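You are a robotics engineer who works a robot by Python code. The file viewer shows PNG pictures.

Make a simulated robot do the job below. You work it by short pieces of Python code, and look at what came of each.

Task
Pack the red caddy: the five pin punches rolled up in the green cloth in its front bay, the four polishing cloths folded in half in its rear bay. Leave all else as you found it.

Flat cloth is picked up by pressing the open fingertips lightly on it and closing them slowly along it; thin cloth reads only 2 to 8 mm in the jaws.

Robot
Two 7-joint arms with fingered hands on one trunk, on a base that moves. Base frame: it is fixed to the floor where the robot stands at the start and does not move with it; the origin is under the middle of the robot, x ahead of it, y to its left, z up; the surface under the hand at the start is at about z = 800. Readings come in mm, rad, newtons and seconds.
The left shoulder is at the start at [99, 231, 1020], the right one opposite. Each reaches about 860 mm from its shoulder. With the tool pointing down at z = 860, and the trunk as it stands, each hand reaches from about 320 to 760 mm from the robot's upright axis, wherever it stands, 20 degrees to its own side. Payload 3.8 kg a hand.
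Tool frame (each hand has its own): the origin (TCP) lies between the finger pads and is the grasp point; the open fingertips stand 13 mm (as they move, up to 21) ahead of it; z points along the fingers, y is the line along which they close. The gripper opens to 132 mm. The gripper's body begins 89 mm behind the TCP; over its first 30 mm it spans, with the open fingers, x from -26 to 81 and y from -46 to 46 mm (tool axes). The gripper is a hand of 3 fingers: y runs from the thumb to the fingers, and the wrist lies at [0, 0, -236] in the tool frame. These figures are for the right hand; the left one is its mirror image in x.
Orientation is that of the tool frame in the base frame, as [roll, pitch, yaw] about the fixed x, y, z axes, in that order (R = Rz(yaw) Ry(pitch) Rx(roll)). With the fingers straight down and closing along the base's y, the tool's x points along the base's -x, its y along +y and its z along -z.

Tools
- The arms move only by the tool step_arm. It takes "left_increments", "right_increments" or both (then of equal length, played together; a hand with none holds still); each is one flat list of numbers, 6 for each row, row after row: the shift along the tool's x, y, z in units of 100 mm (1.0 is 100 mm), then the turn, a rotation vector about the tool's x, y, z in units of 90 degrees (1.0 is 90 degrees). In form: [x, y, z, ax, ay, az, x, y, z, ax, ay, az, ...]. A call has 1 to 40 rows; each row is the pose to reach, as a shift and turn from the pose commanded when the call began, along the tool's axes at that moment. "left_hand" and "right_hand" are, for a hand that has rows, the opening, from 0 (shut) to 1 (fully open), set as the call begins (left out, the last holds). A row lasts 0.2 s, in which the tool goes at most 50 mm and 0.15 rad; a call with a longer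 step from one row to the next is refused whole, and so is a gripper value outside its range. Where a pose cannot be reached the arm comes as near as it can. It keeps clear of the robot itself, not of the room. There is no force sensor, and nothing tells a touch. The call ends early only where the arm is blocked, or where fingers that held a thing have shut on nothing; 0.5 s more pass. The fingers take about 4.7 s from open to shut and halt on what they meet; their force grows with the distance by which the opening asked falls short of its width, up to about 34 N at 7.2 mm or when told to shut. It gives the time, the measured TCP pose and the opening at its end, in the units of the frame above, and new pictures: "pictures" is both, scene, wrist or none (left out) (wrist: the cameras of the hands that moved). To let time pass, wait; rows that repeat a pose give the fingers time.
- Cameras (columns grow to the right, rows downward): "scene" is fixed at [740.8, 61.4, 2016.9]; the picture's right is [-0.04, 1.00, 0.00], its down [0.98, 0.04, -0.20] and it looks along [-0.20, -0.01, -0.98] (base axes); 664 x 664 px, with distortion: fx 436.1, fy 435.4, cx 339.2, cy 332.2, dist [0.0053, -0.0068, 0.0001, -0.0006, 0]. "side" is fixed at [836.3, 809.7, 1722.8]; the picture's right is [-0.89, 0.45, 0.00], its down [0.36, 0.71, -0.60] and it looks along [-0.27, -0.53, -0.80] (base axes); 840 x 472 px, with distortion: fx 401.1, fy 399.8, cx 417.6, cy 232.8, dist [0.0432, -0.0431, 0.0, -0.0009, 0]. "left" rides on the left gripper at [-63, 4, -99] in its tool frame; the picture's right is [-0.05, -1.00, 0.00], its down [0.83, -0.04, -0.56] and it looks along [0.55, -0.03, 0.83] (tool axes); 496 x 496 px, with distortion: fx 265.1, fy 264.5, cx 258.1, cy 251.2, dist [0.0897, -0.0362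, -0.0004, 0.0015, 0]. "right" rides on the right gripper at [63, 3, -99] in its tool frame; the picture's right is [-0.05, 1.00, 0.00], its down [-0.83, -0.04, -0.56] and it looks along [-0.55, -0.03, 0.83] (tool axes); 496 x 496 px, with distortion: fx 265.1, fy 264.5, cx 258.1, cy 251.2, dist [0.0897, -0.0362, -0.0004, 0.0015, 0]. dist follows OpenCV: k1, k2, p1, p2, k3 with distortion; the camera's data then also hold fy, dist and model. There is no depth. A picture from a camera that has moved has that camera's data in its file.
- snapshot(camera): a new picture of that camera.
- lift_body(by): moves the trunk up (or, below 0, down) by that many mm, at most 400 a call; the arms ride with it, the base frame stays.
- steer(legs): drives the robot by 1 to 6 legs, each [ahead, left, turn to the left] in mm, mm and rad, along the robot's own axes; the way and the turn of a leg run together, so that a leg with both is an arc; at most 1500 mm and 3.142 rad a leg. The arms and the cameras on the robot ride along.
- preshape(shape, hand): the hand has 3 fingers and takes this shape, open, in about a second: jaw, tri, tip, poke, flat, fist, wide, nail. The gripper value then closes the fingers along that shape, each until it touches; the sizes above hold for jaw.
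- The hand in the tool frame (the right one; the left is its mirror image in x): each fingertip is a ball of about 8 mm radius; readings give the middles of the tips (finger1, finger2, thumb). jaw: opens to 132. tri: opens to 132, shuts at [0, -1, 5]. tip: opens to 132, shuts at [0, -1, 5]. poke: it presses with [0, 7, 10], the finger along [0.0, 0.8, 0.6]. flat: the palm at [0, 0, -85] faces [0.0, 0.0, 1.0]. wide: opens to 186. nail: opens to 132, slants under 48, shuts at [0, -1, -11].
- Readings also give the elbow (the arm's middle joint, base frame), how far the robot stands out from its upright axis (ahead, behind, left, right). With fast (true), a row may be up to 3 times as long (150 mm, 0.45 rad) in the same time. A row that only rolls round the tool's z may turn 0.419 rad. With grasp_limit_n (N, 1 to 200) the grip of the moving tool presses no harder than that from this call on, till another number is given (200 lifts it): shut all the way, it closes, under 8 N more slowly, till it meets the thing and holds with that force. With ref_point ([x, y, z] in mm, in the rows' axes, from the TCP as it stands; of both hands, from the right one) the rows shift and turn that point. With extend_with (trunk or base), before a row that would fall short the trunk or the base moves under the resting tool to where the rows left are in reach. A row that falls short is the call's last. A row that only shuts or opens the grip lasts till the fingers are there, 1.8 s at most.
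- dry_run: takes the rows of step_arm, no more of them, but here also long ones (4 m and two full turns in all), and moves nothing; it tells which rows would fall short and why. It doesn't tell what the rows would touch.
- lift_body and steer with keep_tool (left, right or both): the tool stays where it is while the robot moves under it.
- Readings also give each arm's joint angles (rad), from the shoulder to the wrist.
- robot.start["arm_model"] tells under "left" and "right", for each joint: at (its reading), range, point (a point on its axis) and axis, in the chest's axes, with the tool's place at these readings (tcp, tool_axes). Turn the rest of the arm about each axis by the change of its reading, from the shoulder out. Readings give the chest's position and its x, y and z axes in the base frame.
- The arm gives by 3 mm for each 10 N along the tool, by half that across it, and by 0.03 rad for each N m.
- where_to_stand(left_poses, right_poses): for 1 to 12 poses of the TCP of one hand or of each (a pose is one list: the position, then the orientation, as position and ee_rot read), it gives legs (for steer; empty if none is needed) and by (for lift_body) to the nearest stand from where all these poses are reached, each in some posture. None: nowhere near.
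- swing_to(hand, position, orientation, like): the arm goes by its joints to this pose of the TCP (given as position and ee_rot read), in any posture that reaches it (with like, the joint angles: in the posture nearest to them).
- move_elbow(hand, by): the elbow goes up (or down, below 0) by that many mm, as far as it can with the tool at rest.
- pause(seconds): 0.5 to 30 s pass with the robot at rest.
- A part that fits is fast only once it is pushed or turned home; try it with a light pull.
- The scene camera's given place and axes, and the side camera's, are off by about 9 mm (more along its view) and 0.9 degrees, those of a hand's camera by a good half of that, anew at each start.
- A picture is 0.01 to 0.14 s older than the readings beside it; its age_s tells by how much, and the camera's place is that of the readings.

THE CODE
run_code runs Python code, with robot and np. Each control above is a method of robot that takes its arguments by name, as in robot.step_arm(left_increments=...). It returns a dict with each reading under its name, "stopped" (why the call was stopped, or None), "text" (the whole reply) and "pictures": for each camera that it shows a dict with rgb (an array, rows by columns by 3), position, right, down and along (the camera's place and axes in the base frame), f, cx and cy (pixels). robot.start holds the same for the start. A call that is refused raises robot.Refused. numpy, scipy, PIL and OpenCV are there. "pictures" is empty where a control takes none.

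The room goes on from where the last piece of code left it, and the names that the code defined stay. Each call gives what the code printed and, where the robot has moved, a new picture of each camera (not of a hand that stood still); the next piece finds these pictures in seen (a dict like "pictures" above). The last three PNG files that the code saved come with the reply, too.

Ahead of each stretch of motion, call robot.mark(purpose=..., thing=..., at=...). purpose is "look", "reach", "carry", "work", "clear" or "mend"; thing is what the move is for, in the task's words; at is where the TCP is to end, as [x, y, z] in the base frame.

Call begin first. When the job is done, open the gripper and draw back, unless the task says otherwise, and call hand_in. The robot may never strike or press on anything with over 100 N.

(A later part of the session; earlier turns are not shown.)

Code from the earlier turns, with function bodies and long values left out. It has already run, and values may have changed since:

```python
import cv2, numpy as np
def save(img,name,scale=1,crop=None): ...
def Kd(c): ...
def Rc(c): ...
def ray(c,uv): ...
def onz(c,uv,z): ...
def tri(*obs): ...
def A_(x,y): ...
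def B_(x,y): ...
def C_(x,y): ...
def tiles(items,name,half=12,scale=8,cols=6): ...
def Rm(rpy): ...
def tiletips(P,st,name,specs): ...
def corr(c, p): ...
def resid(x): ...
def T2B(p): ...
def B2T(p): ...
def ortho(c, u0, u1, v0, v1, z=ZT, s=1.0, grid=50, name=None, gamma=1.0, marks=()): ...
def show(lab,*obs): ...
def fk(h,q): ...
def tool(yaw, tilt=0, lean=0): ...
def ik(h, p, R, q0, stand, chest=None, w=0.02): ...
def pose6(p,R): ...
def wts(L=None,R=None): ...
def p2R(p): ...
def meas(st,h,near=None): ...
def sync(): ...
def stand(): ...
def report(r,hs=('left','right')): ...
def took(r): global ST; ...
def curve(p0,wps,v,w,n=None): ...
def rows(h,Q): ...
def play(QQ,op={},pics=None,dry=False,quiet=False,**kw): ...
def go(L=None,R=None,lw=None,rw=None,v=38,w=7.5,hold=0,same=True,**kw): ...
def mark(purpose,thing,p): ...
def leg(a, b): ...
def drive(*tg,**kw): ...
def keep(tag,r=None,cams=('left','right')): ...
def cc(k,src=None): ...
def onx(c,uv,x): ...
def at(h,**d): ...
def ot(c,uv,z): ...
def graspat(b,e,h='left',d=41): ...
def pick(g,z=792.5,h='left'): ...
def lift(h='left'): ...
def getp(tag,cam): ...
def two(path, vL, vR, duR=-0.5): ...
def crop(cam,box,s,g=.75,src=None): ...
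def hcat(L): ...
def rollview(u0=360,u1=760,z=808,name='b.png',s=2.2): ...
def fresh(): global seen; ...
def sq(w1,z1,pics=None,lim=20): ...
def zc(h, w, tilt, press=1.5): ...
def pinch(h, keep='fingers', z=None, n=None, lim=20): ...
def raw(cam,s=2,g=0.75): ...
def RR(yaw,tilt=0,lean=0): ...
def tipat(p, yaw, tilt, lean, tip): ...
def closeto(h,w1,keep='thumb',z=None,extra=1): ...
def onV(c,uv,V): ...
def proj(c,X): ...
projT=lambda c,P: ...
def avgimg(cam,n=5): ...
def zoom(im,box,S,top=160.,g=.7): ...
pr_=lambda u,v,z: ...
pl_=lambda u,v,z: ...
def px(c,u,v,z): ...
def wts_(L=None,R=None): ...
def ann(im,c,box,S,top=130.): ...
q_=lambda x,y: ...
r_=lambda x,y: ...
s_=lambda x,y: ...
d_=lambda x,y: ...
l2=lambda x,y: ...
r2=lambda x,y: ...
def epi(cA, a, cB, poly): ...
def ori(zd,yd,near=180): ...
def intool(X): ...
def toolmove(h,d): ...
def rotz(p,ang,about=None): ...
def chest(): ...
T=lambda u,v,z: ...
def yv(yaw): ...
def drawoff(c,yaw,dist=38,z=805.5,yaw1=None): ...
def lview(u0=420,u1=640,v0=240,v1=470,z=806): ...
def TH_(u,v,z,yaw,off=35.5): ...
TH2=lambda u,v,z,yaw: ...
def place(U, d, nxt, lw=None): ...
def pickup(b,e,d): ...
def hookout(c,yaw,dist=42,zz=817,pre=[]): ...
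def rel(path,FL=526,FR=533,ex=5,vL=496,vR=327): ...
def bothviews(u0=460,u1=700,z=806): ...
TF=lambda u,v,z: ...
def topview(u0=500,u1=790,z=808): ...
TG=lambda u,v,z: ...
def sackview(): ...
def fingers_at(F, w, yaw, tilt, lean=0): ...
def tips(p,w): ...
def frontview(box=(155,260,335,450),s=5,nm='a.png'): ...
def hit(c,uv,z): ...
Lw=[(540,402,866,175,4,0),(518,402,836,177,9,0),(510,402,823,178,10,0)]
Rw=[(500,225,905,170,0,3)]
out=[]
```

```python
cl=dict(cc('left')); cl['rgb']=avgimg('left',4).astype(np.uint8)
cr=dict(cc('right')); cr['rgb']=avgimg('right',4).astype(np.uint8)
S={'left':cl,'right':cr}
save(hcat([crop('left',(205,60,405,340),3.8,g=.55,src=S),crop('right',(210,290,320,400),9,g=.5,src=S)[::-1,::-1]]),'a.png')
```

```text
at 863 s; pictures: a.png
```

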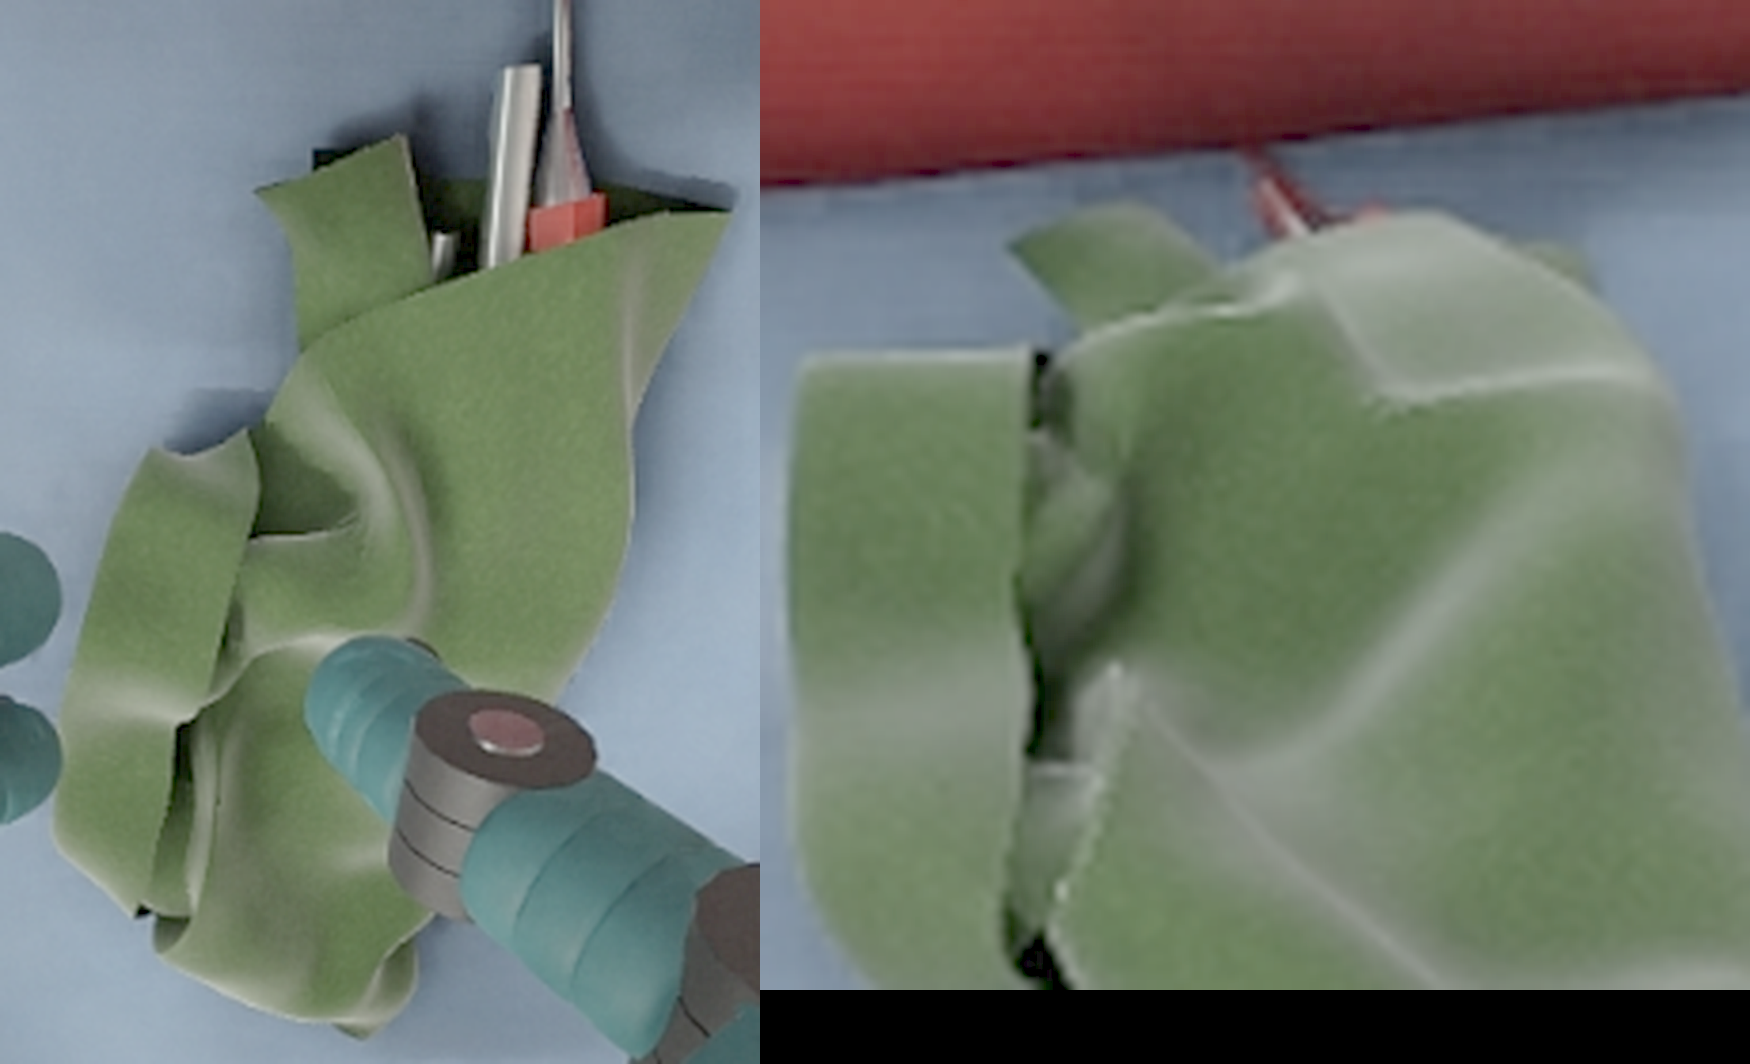

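```python
X=tri((cl,(272.1,110)),(cr,(292.8,372.8))); print(X if not isinstance(X,np.ndarray) else B2T(X))
for z in (802,808,814,820):
    print(z,'corner',np.round(ot(cl,(272.1,110),z)),'fold',np.round(ot(cl,(205+405/3.8,60+135/3.8),z)),'under',np.round(ot(cl,(205+315/3.8,60+150/3.8),z)),'right cam',np.round(ot(cr,(292.8,372.8),z)),'pin',np.round(ot(cl,(205+445/3.8,60+235/3.8),z)))
```

```text
(array([633.9, 353.6, 813.7]), array([4., 4.]))
802 corner [512. 510. 802.] fold [539. 520. 802.] under [522. 517. 802.] right cam [521. 533. 802.] pin [549. 503. 802.]
808 corner [511. 511. 808.] fold [538. 520. 808.] under [522. 518. 808.] right cam [520. 522. 808.] pin [548. 504. 808.]
814 corner [511. 512. 814.] fold [537. 520. 814.] under [521. 518. 814.] right cam [519. 511. 814.] pin [546. 505. 814.]
820 corner [511. 512. 820.] fold [536. 521. 820.] under [521. 518. 820.] right cam [518. 500. 820.] pin [545. 506. 820.]
at 863 s; pictures: none, as the robot has not moved
```

```python
G=(521.5,507,818.6,180,-13,0)
W=[(512,500,865,180,-8,0),(516,507,826,180,-13,0),(517,507,818.6,180,-13,0)]
go(L=W,dry=True)
mark('mend','green cloth',G)
go(L=W,v=24)
fresh(); o=crop('left',(100,60,420,340),2.8,g=.6)
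Q=np.array([(u,507,z,180,-13,0) for u,z in[(519,818),(520,817.5),(521,817.5),(521,818),(521,819),(521,820),(521,821)]],float)
play({'left':Q},{'left':0},grasp_limit_n=18)
fresh()
save(hcat([o,crop('left',(100,60,420,340),2.8,g=.6)]),'a.png')
```

```text
6 rows: left hand would fall short: row 5, 6 (row 5: joint 4, 6 at its end (1 is at the shoulder); short by 8.0 mm and 0.017 rad; the last pose is in reach with the trunk moved by -50.0 mm; with extend_with the robot looks for a place from which the rows are in reach)
left fingertips at the last pose, as now bent (base frame): [[617.0, 366.0, 809.0], [611.0, 343.0, 809.0], [658.0, 342.0, 820.0]]
t 864.8 stopped None
  left [516.3 506.5 829.2 180.  -12.4   0.1] off [-0.7 -0.5 10.6  0.   0.6  0.1] w 30.4 tips [[-12.4, 22.0, 5.2], [11.5, 23.7, 4.1], [-0.2, -24.1, 3.7]]
t 866.7 stopped None
  left [520.5 507.  831.7 180.  -12.5   0.2] off [-0.5  0.  10.7  0.   0.5  0.2] w 0.0 tips [[-11.6, 3.6, 5.5], [13.0, 2.7, 6.5], [0.3, -5.9, 4.8]]
at 867 s; pictures: scene, left, side, a.png
```

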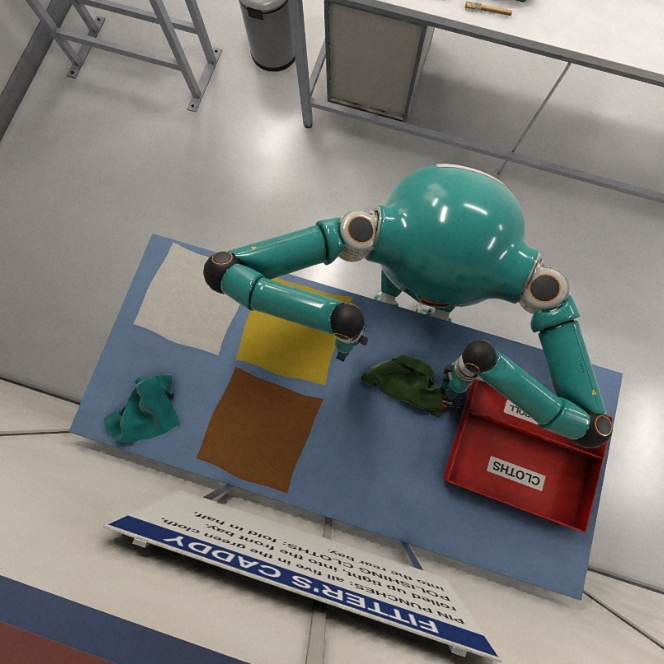

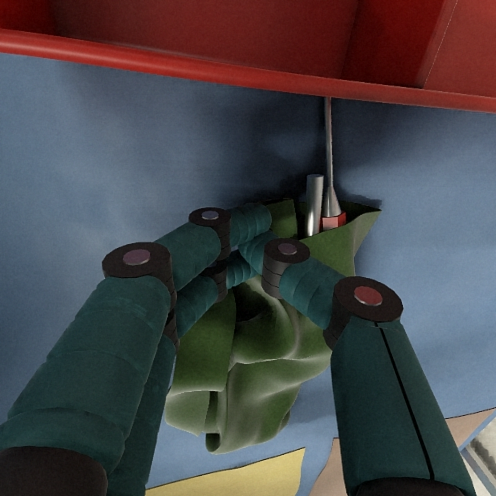

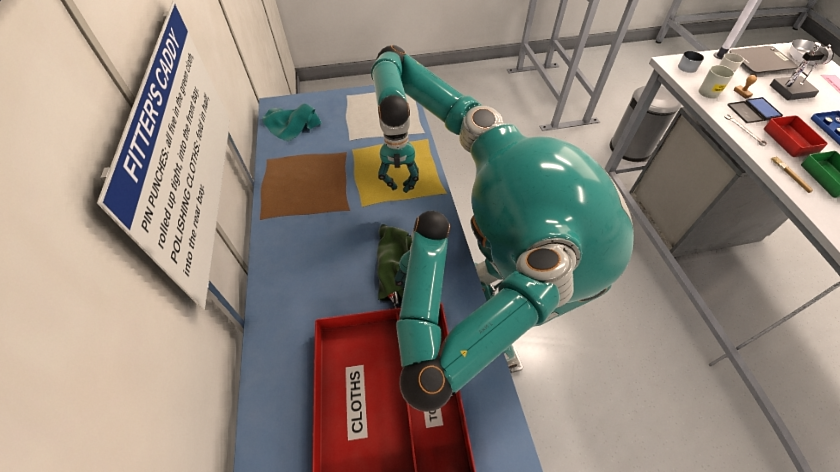

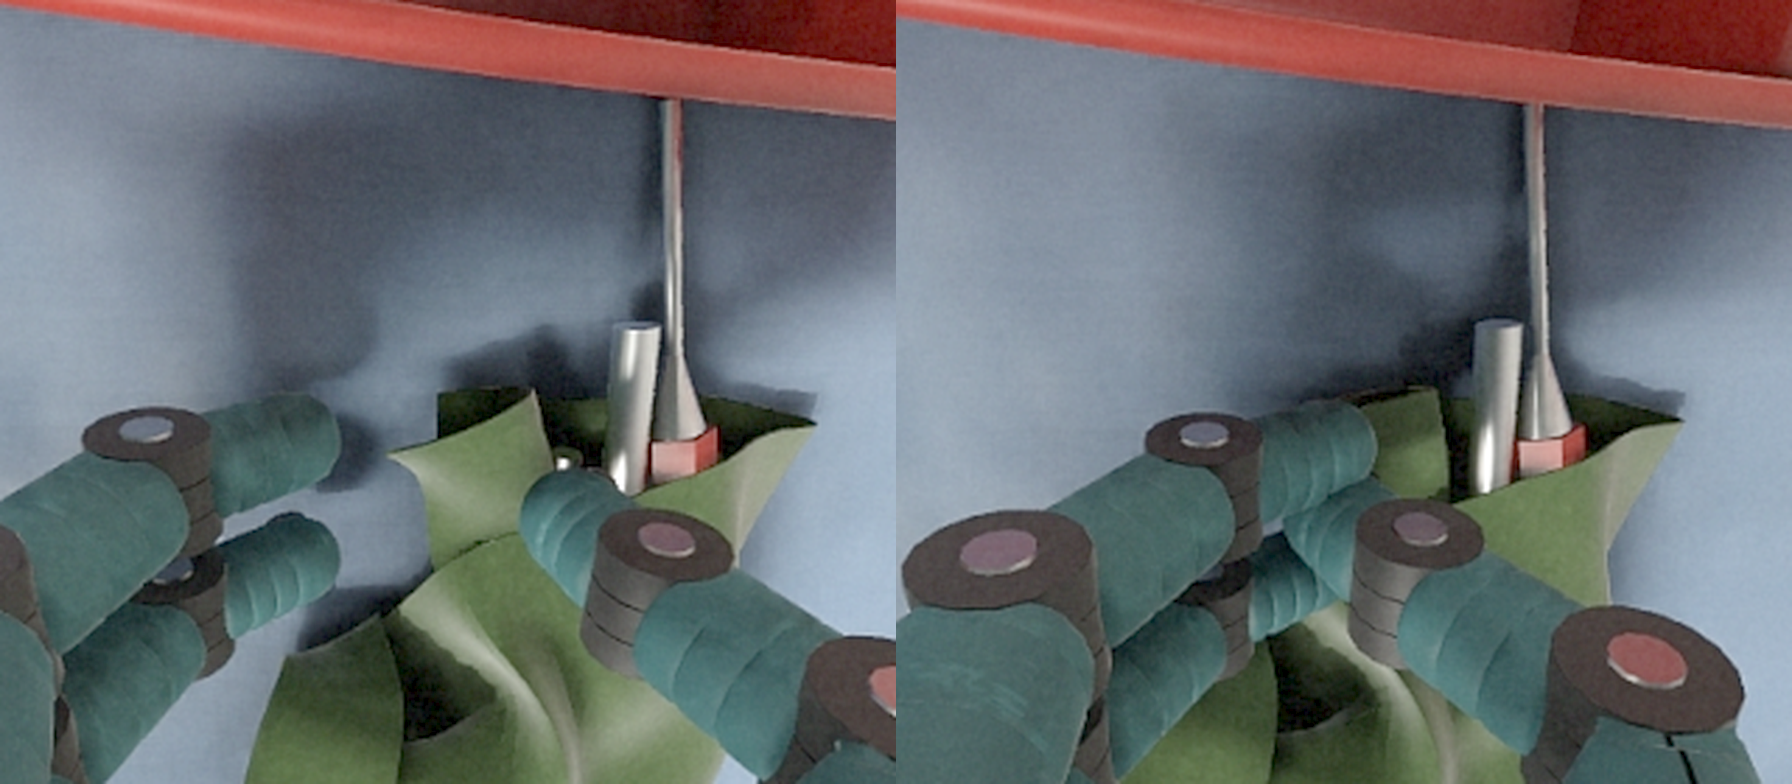

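```python
def check(QQ):
    n=max(len(q) for q in QQ.values())
    QQ={h:np.vstack([q]+[q[-1:]]*(n-len(q))) for h,q in QQ.items()}
    idx=np.arange(n) if n<=40 else np.unique(np.linspace(0,n-1,40).astype(int))
    r=robot.dry_run(**{h+'_increments':rows(h,q[idx]) for h,q in QQ.items()})
    if 'every row is in reach' not in r['text']: raise RuntimeError('dry run: '+r['text'][:600])
_play=play
def play(QQ,op={},dry=False,nocheck=False,**kw):
    if not dry and not nocheck: check(QQ)
    return _play(QQ,op,dry=dry,**kw)
sync()
mark('mend','green cloth',(521,507,818))
Q=np.array([(u,507,z,180,t,0) for u,z,t in[(519,832,-11),(517,832,-10),(516,831,-8),(516,830,-7),(516,827,-6),(516,822,-6),(517,816,-6),(518,815.6,-6)]],float)
r=play({'left':Q},{'left':30})
if abs(meas(r,'left',180)[2]-815.6)<2.5:
    Q=np.array([(u,507,z,180,-6,0) for u,z in[(520,815.6),(521,815.6),(521,816.5),(521,818),(521,819.5),(521,820.5),(521,821)]],float)
    fresh(); o=crop('left',(100,60,420,340),2.8,g=.6)
    play({'left':Q},{'left':0},grasp_limit_n=18)
fresh()
save(hcat([o,crop('left',(100,60,420,340),2.8,g=.6)]),'a.png')
```

```text
t 869.0 stopped None
  left [517.1 506.2 816.2 180.1  -5.9  -0.2] off [-0.9 -0.8  0.6  0.1  0.1 -0.2] w 30.4 tips [[-12.1, 22.6, 5.0], [11.5, 23.1, 4.7], [-0.1, -24.4, 3.4]]
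t 870.9 stopped None
  left [520.5 506.7 820.9 180.1  -6.   -0.2] off [-0.5 -0.3 -0.1  0.1  0.  -0.2] w 0.0 tips [[-12.7, 5.6, 5.6], [12.1, 3.3, 6.2], [-0.7, -4.0, 5.4]]
at 871 s; pictures: scene, left, side, a.png
```

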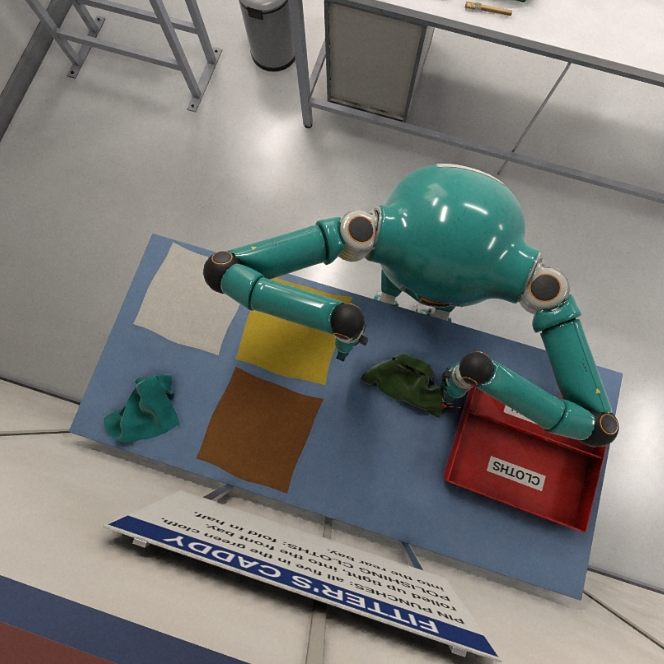

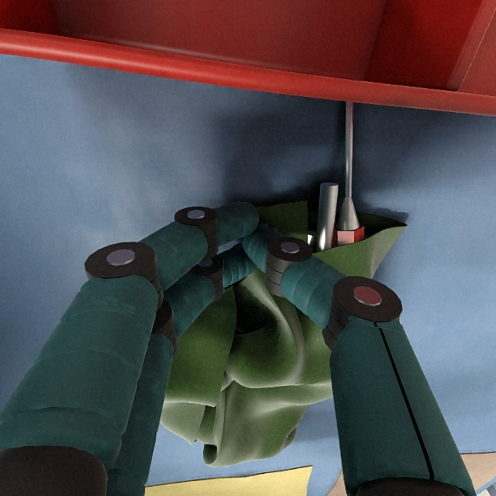

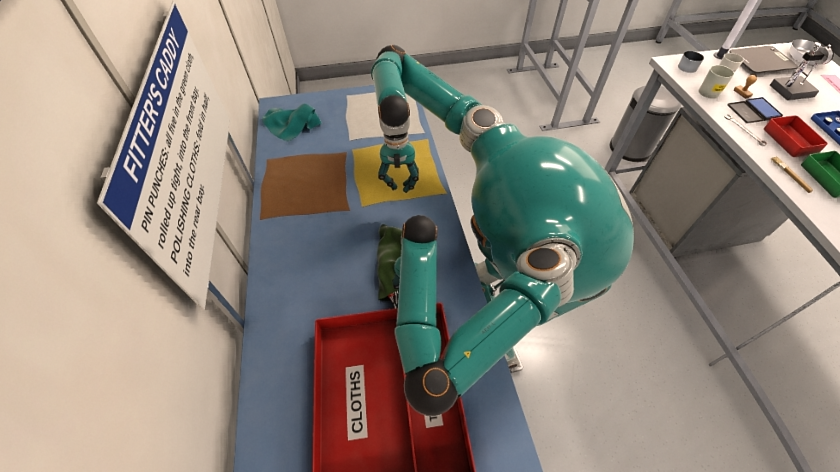

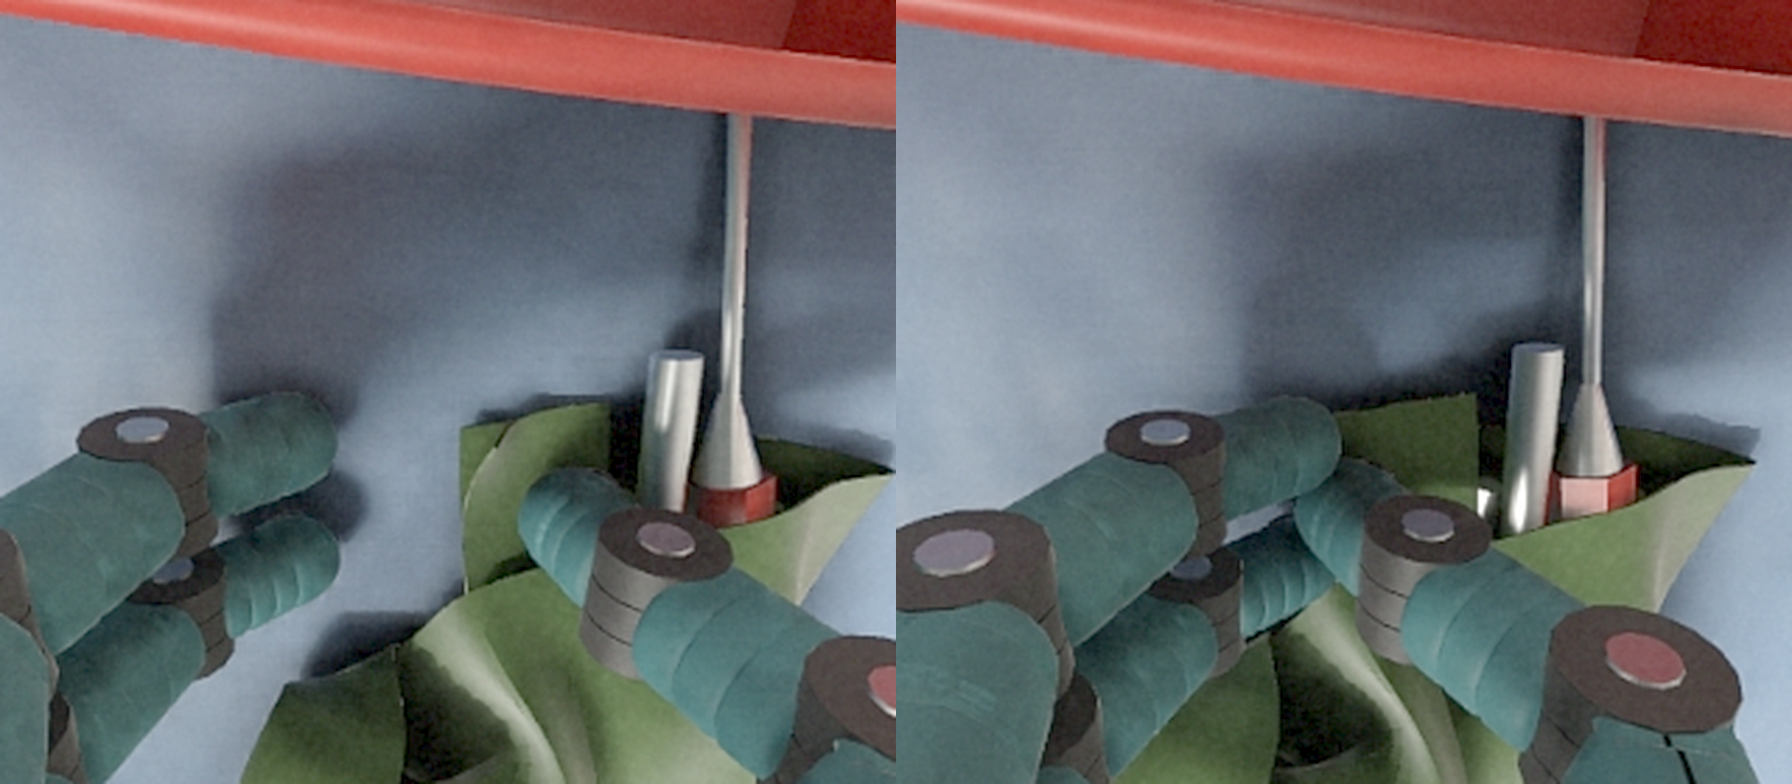

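```python
go(L=[(512,507,850,180,-3,0)],v=16)
fresh()
cl=dict(cc('left')); cl['rgb']=avgimg('left',3).astype(np.uint8)
save(hcat([crop('left',(130,100,400,400),3.2,g=.55,src={'left':cl}),ortho(cl,480,610,430,570,z=806,s=7,grid=10,gamma=.55)]),'a.png')
```

```text
t 872.2 stopped None
  left [512.3 506.1 850.4 180.1  -3.2  -0.4] off [ 0.3 -0.9  0.4  0.1 -0.2 -0.4] w 0.0 tips [[-11.6, 4.2, 5.4], [12.0, 4.5, 5.0], [0.2, -3.7, 3.8]]
at 874 s; pictures: scene, left, side, a.png
```

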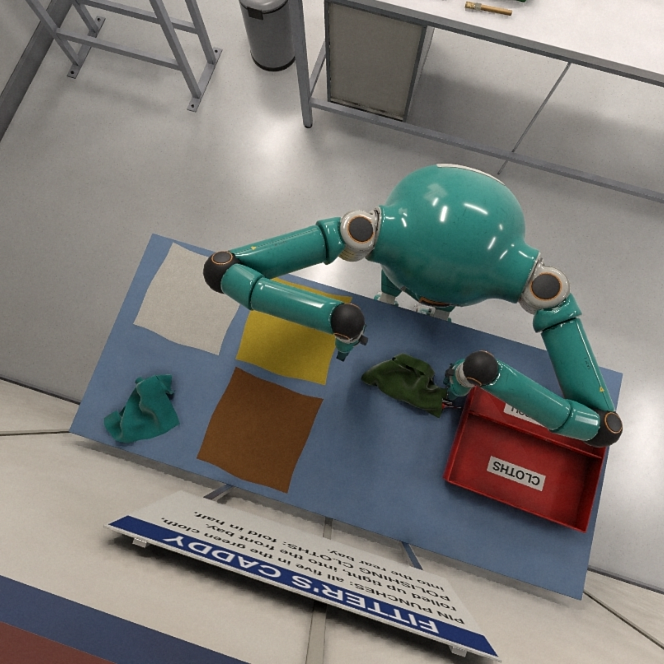

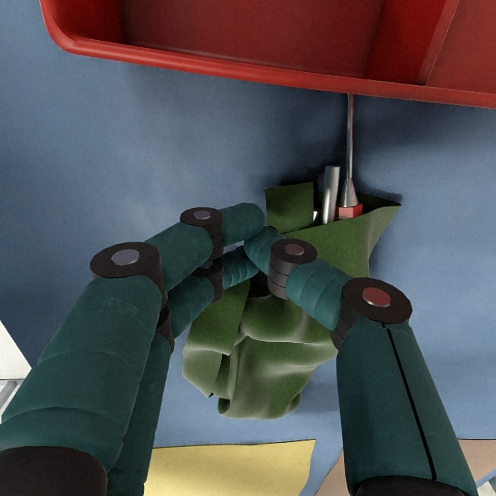

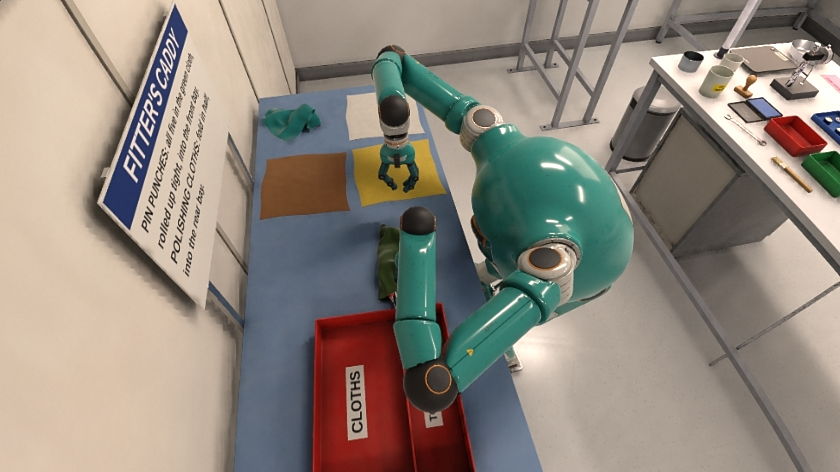

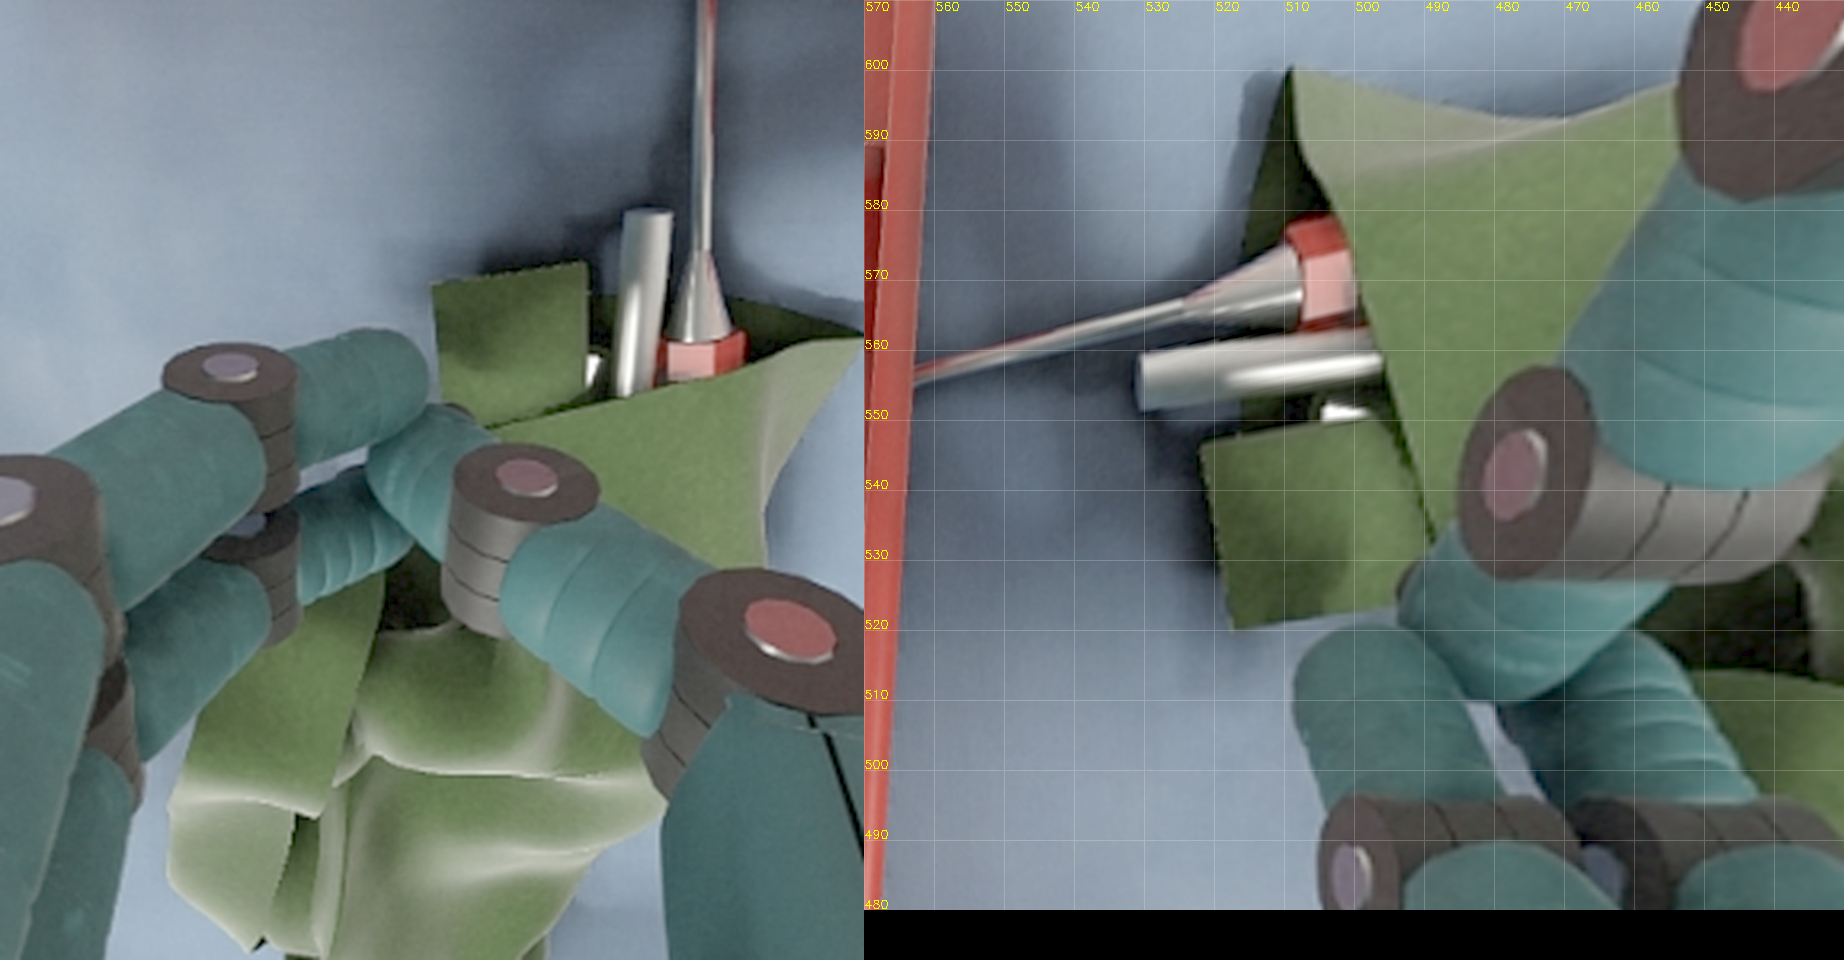

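```python
mark('mend','green cloth',(556,292,862))
go(L=[(540,540,900,180,0,0),(600,560,925,180,0,0)],R=[(540,275,885,178,0,0),(556,292,862,180,0,0)],lw=30,rw=44,v=28)
fresh()
cr=dict(cc('right')); cr['rgb']=avgimg('right',3).astype(np.uint8)
save(hcat([crop('right',(110,100,400,400),3,g=.55,src={'right':cr}),ortho(cr,470,620,240,400,z=808,s=6,grid=10,gamma=.55,marks=[(556,292)])]),'a.png')
```

```text
t 876.5 stopped None
  left [599.3 560.  925.1 179.9   0.1  -0.1] off [-0.7  0.   0.1 -0.1  0.1 -0.1] w 29.8 tips [[-11.3, 22.4, 3.8], [11.3, 23.0, 5.2], [-0.6, -24.1, 3.6]]
  right [555.4 292.9 861.5 180.1   0.1  -0.3] off [-0.6  0.9 -0.5  0.1  0.1 -0.3] w 45.0 tips [[11.9, 29.6, 5.1], [-12.3, 29.8, 5.3], [-0.1, -30.5, 4.0]]
at 877 s; pictures: scene, right, left, side, a.png
```

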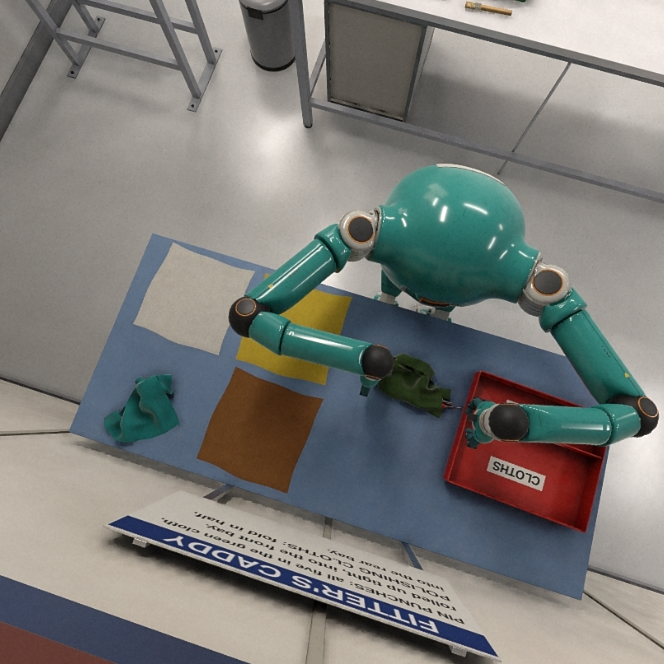

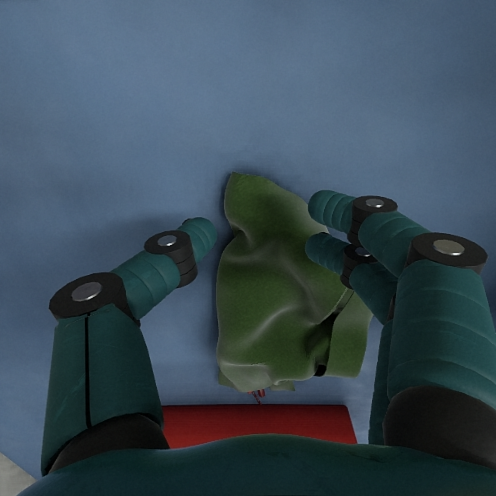

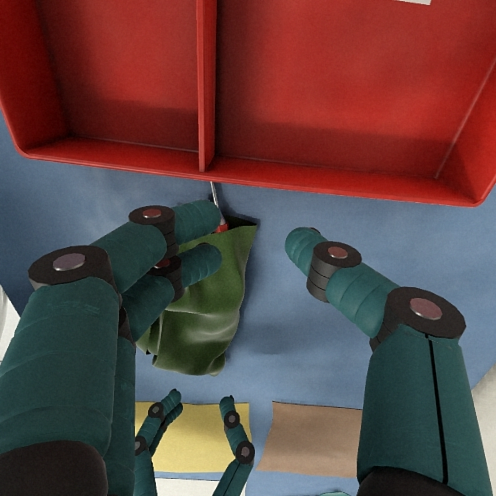

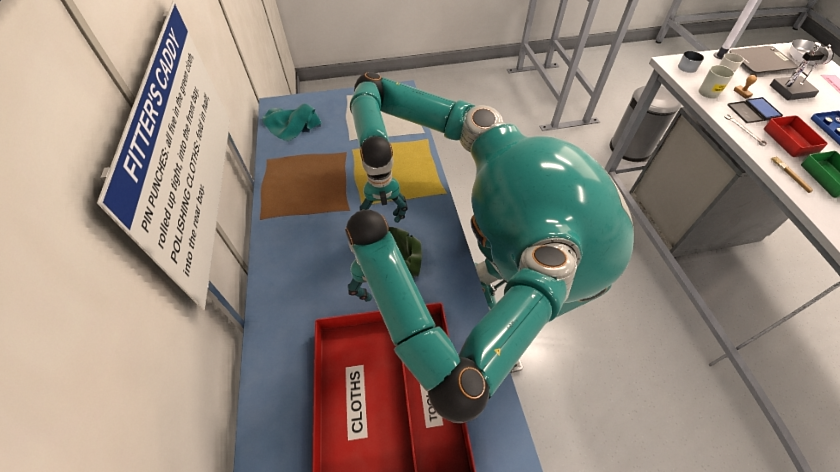

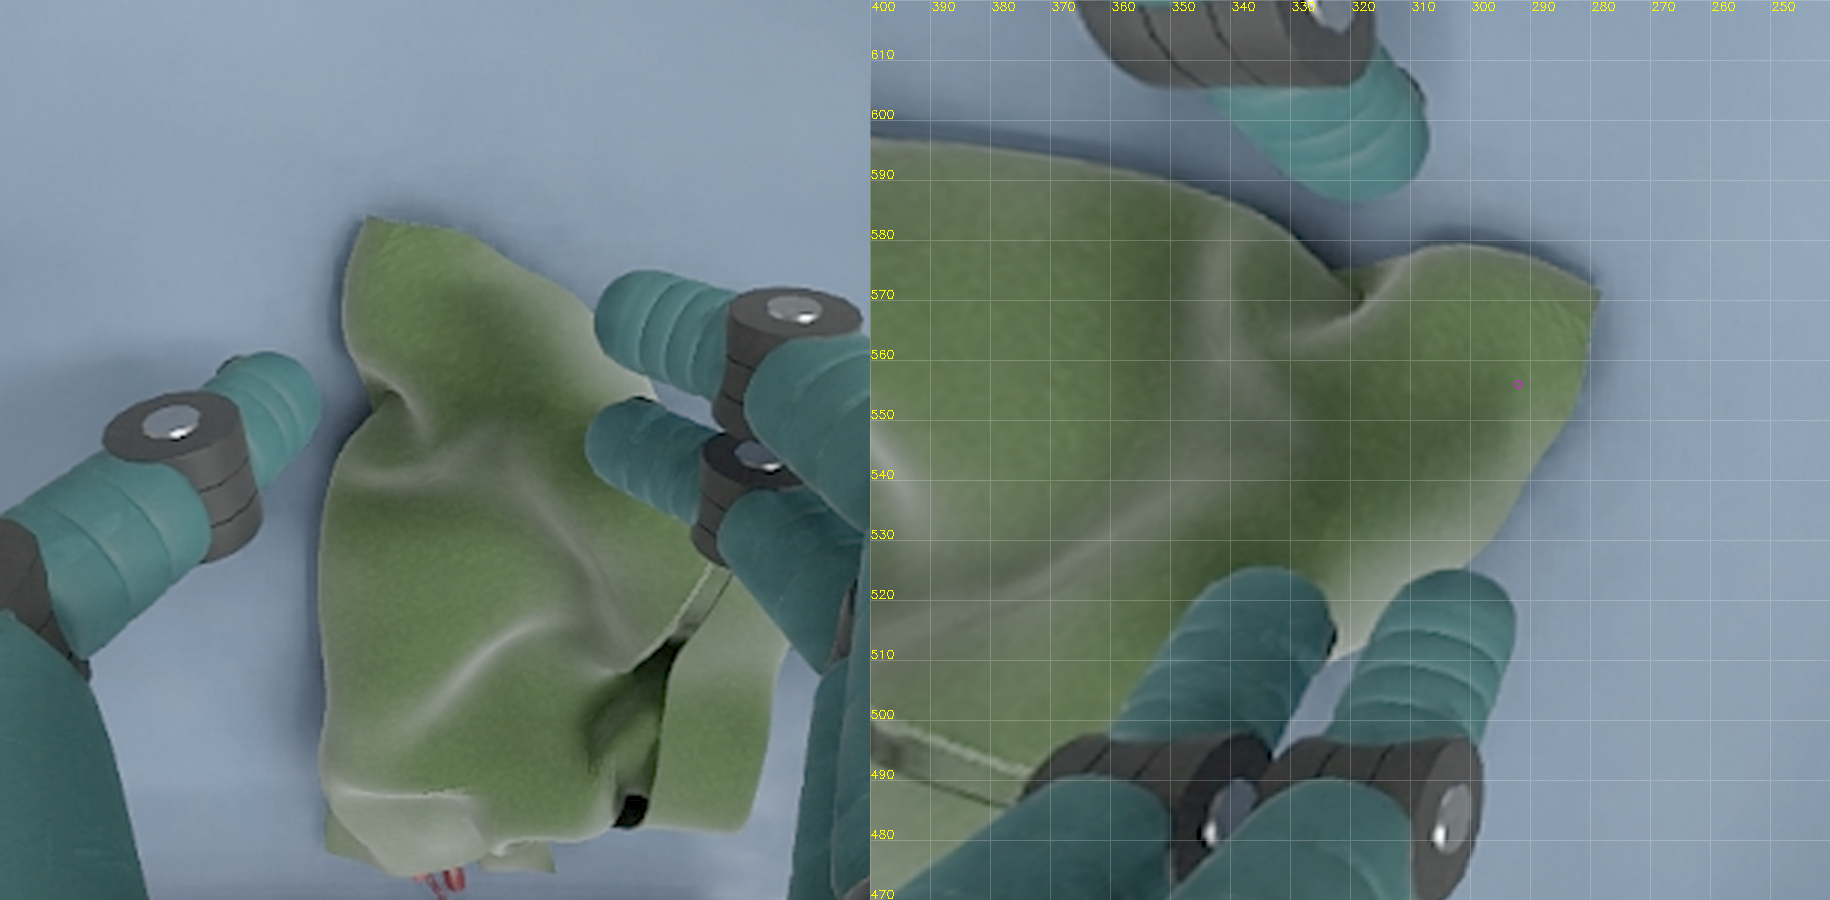

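```python
mark('mend','green cloth',(562,299,815))
go(R=[(562,299,835,180,0,0),(562,299,815.5,180,0,0)],v=16)
play({'right':pinch('right',None,z=815,n=8)},{'right':0},grasp_limit_n=20)
mark('mend','green cloth',(565,320,930))
go(R=[(563,302,860,180,0,0),(565,320,930,180,0,0)],v=14)
fresh()
save(hcat([crop('left',(100,120,400,450),3,g=.55),crop('right',(100,100,400,430),3,g=.55)]),'a.png')
```

```text
t 878.1 stopped None
  right [561.4 299.3 815.3 180.1   0.1  -0.3] off [-0.6  0.3 -0.2  0.1  0.1 -0.3] w 45.0 tips [[11.9, 29.6, 5.1], [-12.3, 29.8, 5.3], [-0.1, -30.5, 4.0]]
t 882.8 stopped None
  right [561.7 299.4 815.7 180.1  -0.   -0.3] off [-0.3  0.4  0.7  0.1 -0.  -0.3] w 0.0 tips [[11.9, 5.5, 5.0], [-12.5, 5.6, 5.1], [0.2, -7.7, 4.7]]
t 885.3 stopped None
  right [564.1 320.2 929.6 180.1   0.1  -0.3] off [-0.9  0.2 -0.4  0.1  0.1 -0.3] w 0.0 tips [[11.5, 3.5, 5.0], [-11.7, 4.3, 5.2], [0.5, -7.7, 3.7]]
at 886 s; pictures: scene, right, side, a.png
```

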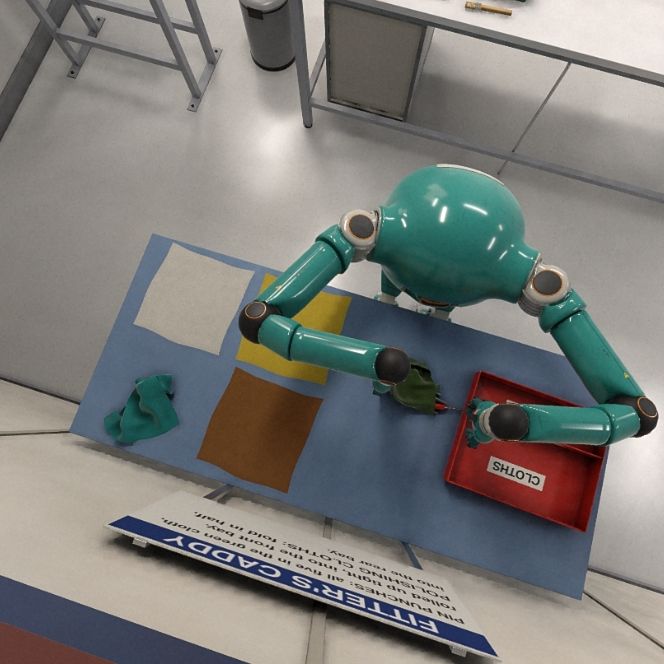

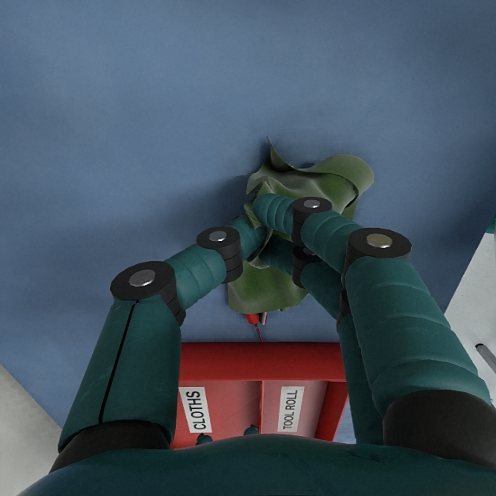

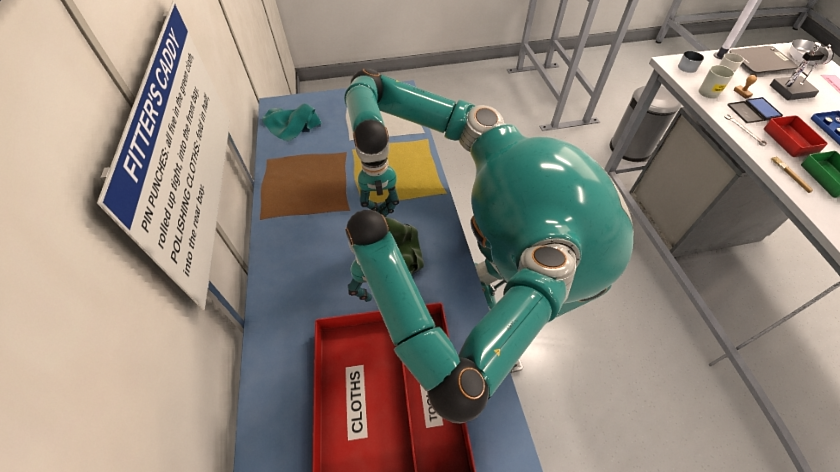

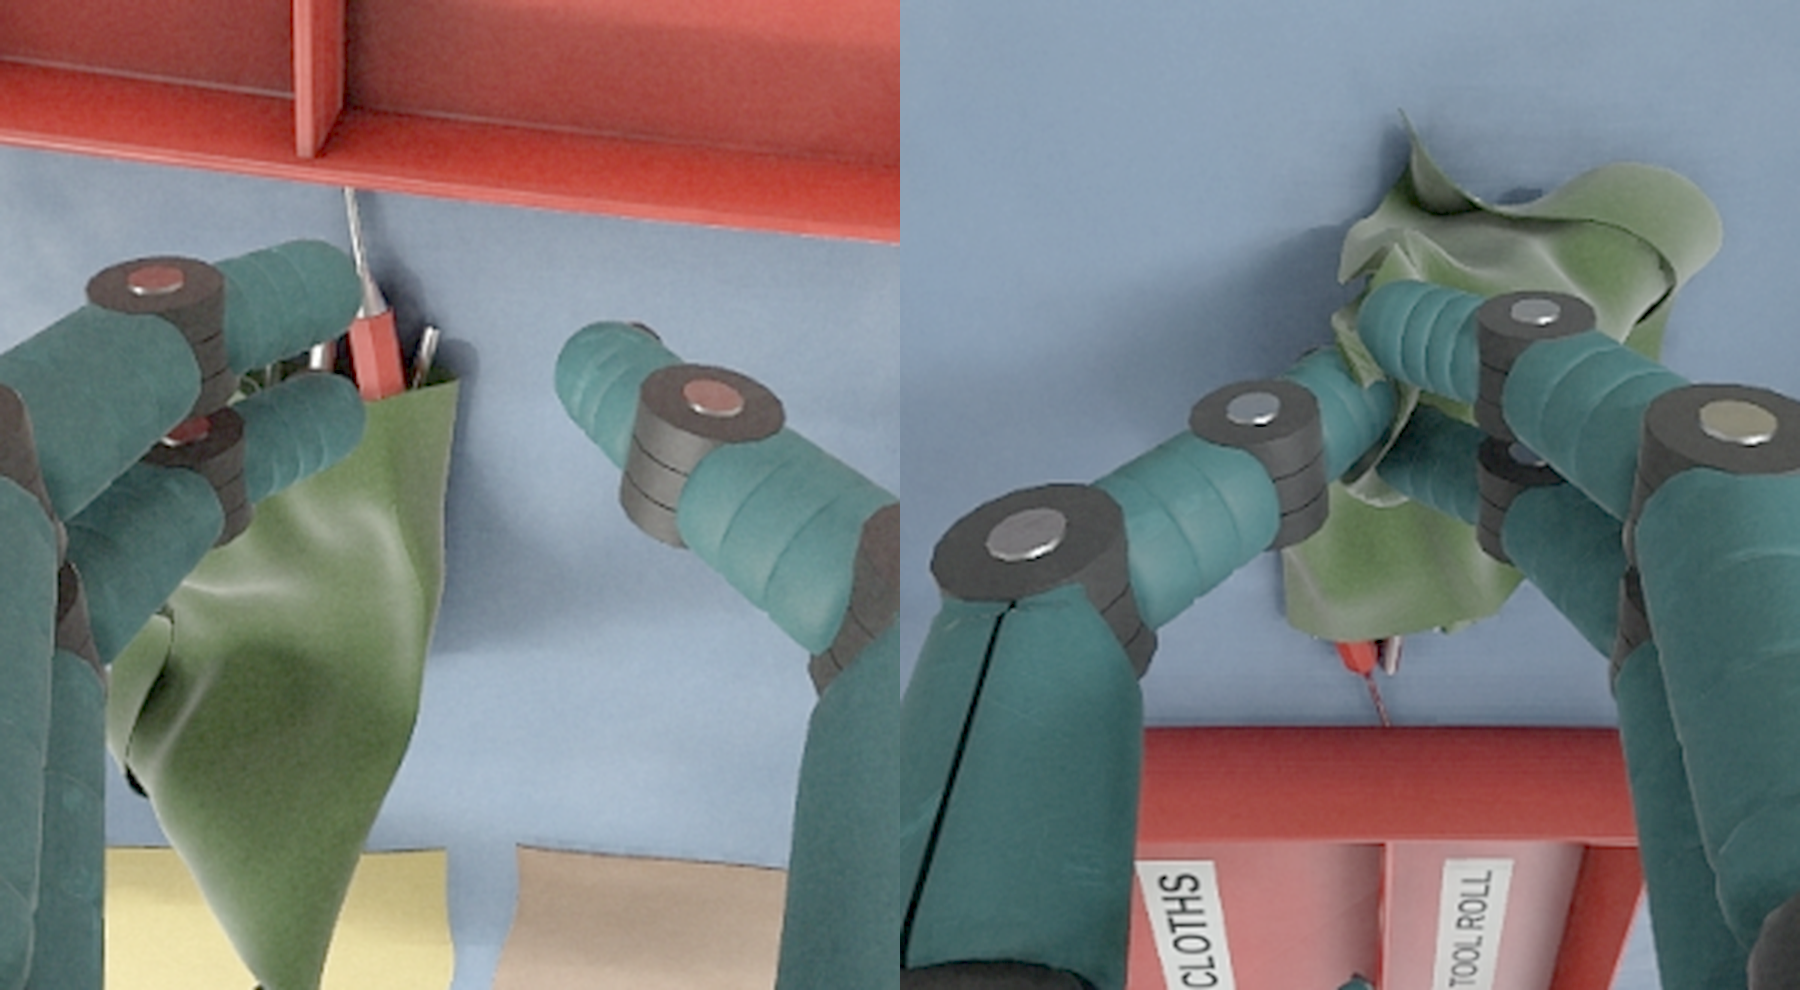

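```python
mark('mend','green cloth',(572,322,1035))
go(R=[(566,325,980,180,0,0),(572,322,1035,180,0,0)],v=12)
fresh()
save(hcat([crop('left',(100,120,400,450),3,g=.55),crop('scene',(340,340,480,450),7,g=.6)]),'a.png')
```

```text
t 888.7 stopped None
  right [ 571.9  323.4 1034.8  179.9    0.2   -0.1] off [-0.1  1.4 -0.2 -0.1  0.2 -0.1] w 0.0 tips [[11.5, 3.5, 5.0], [-11.7, 4.3, 5.2], [0.5, -7.7, 3.7]]
at 890 s; pictures: scene, right, side, a.png
```

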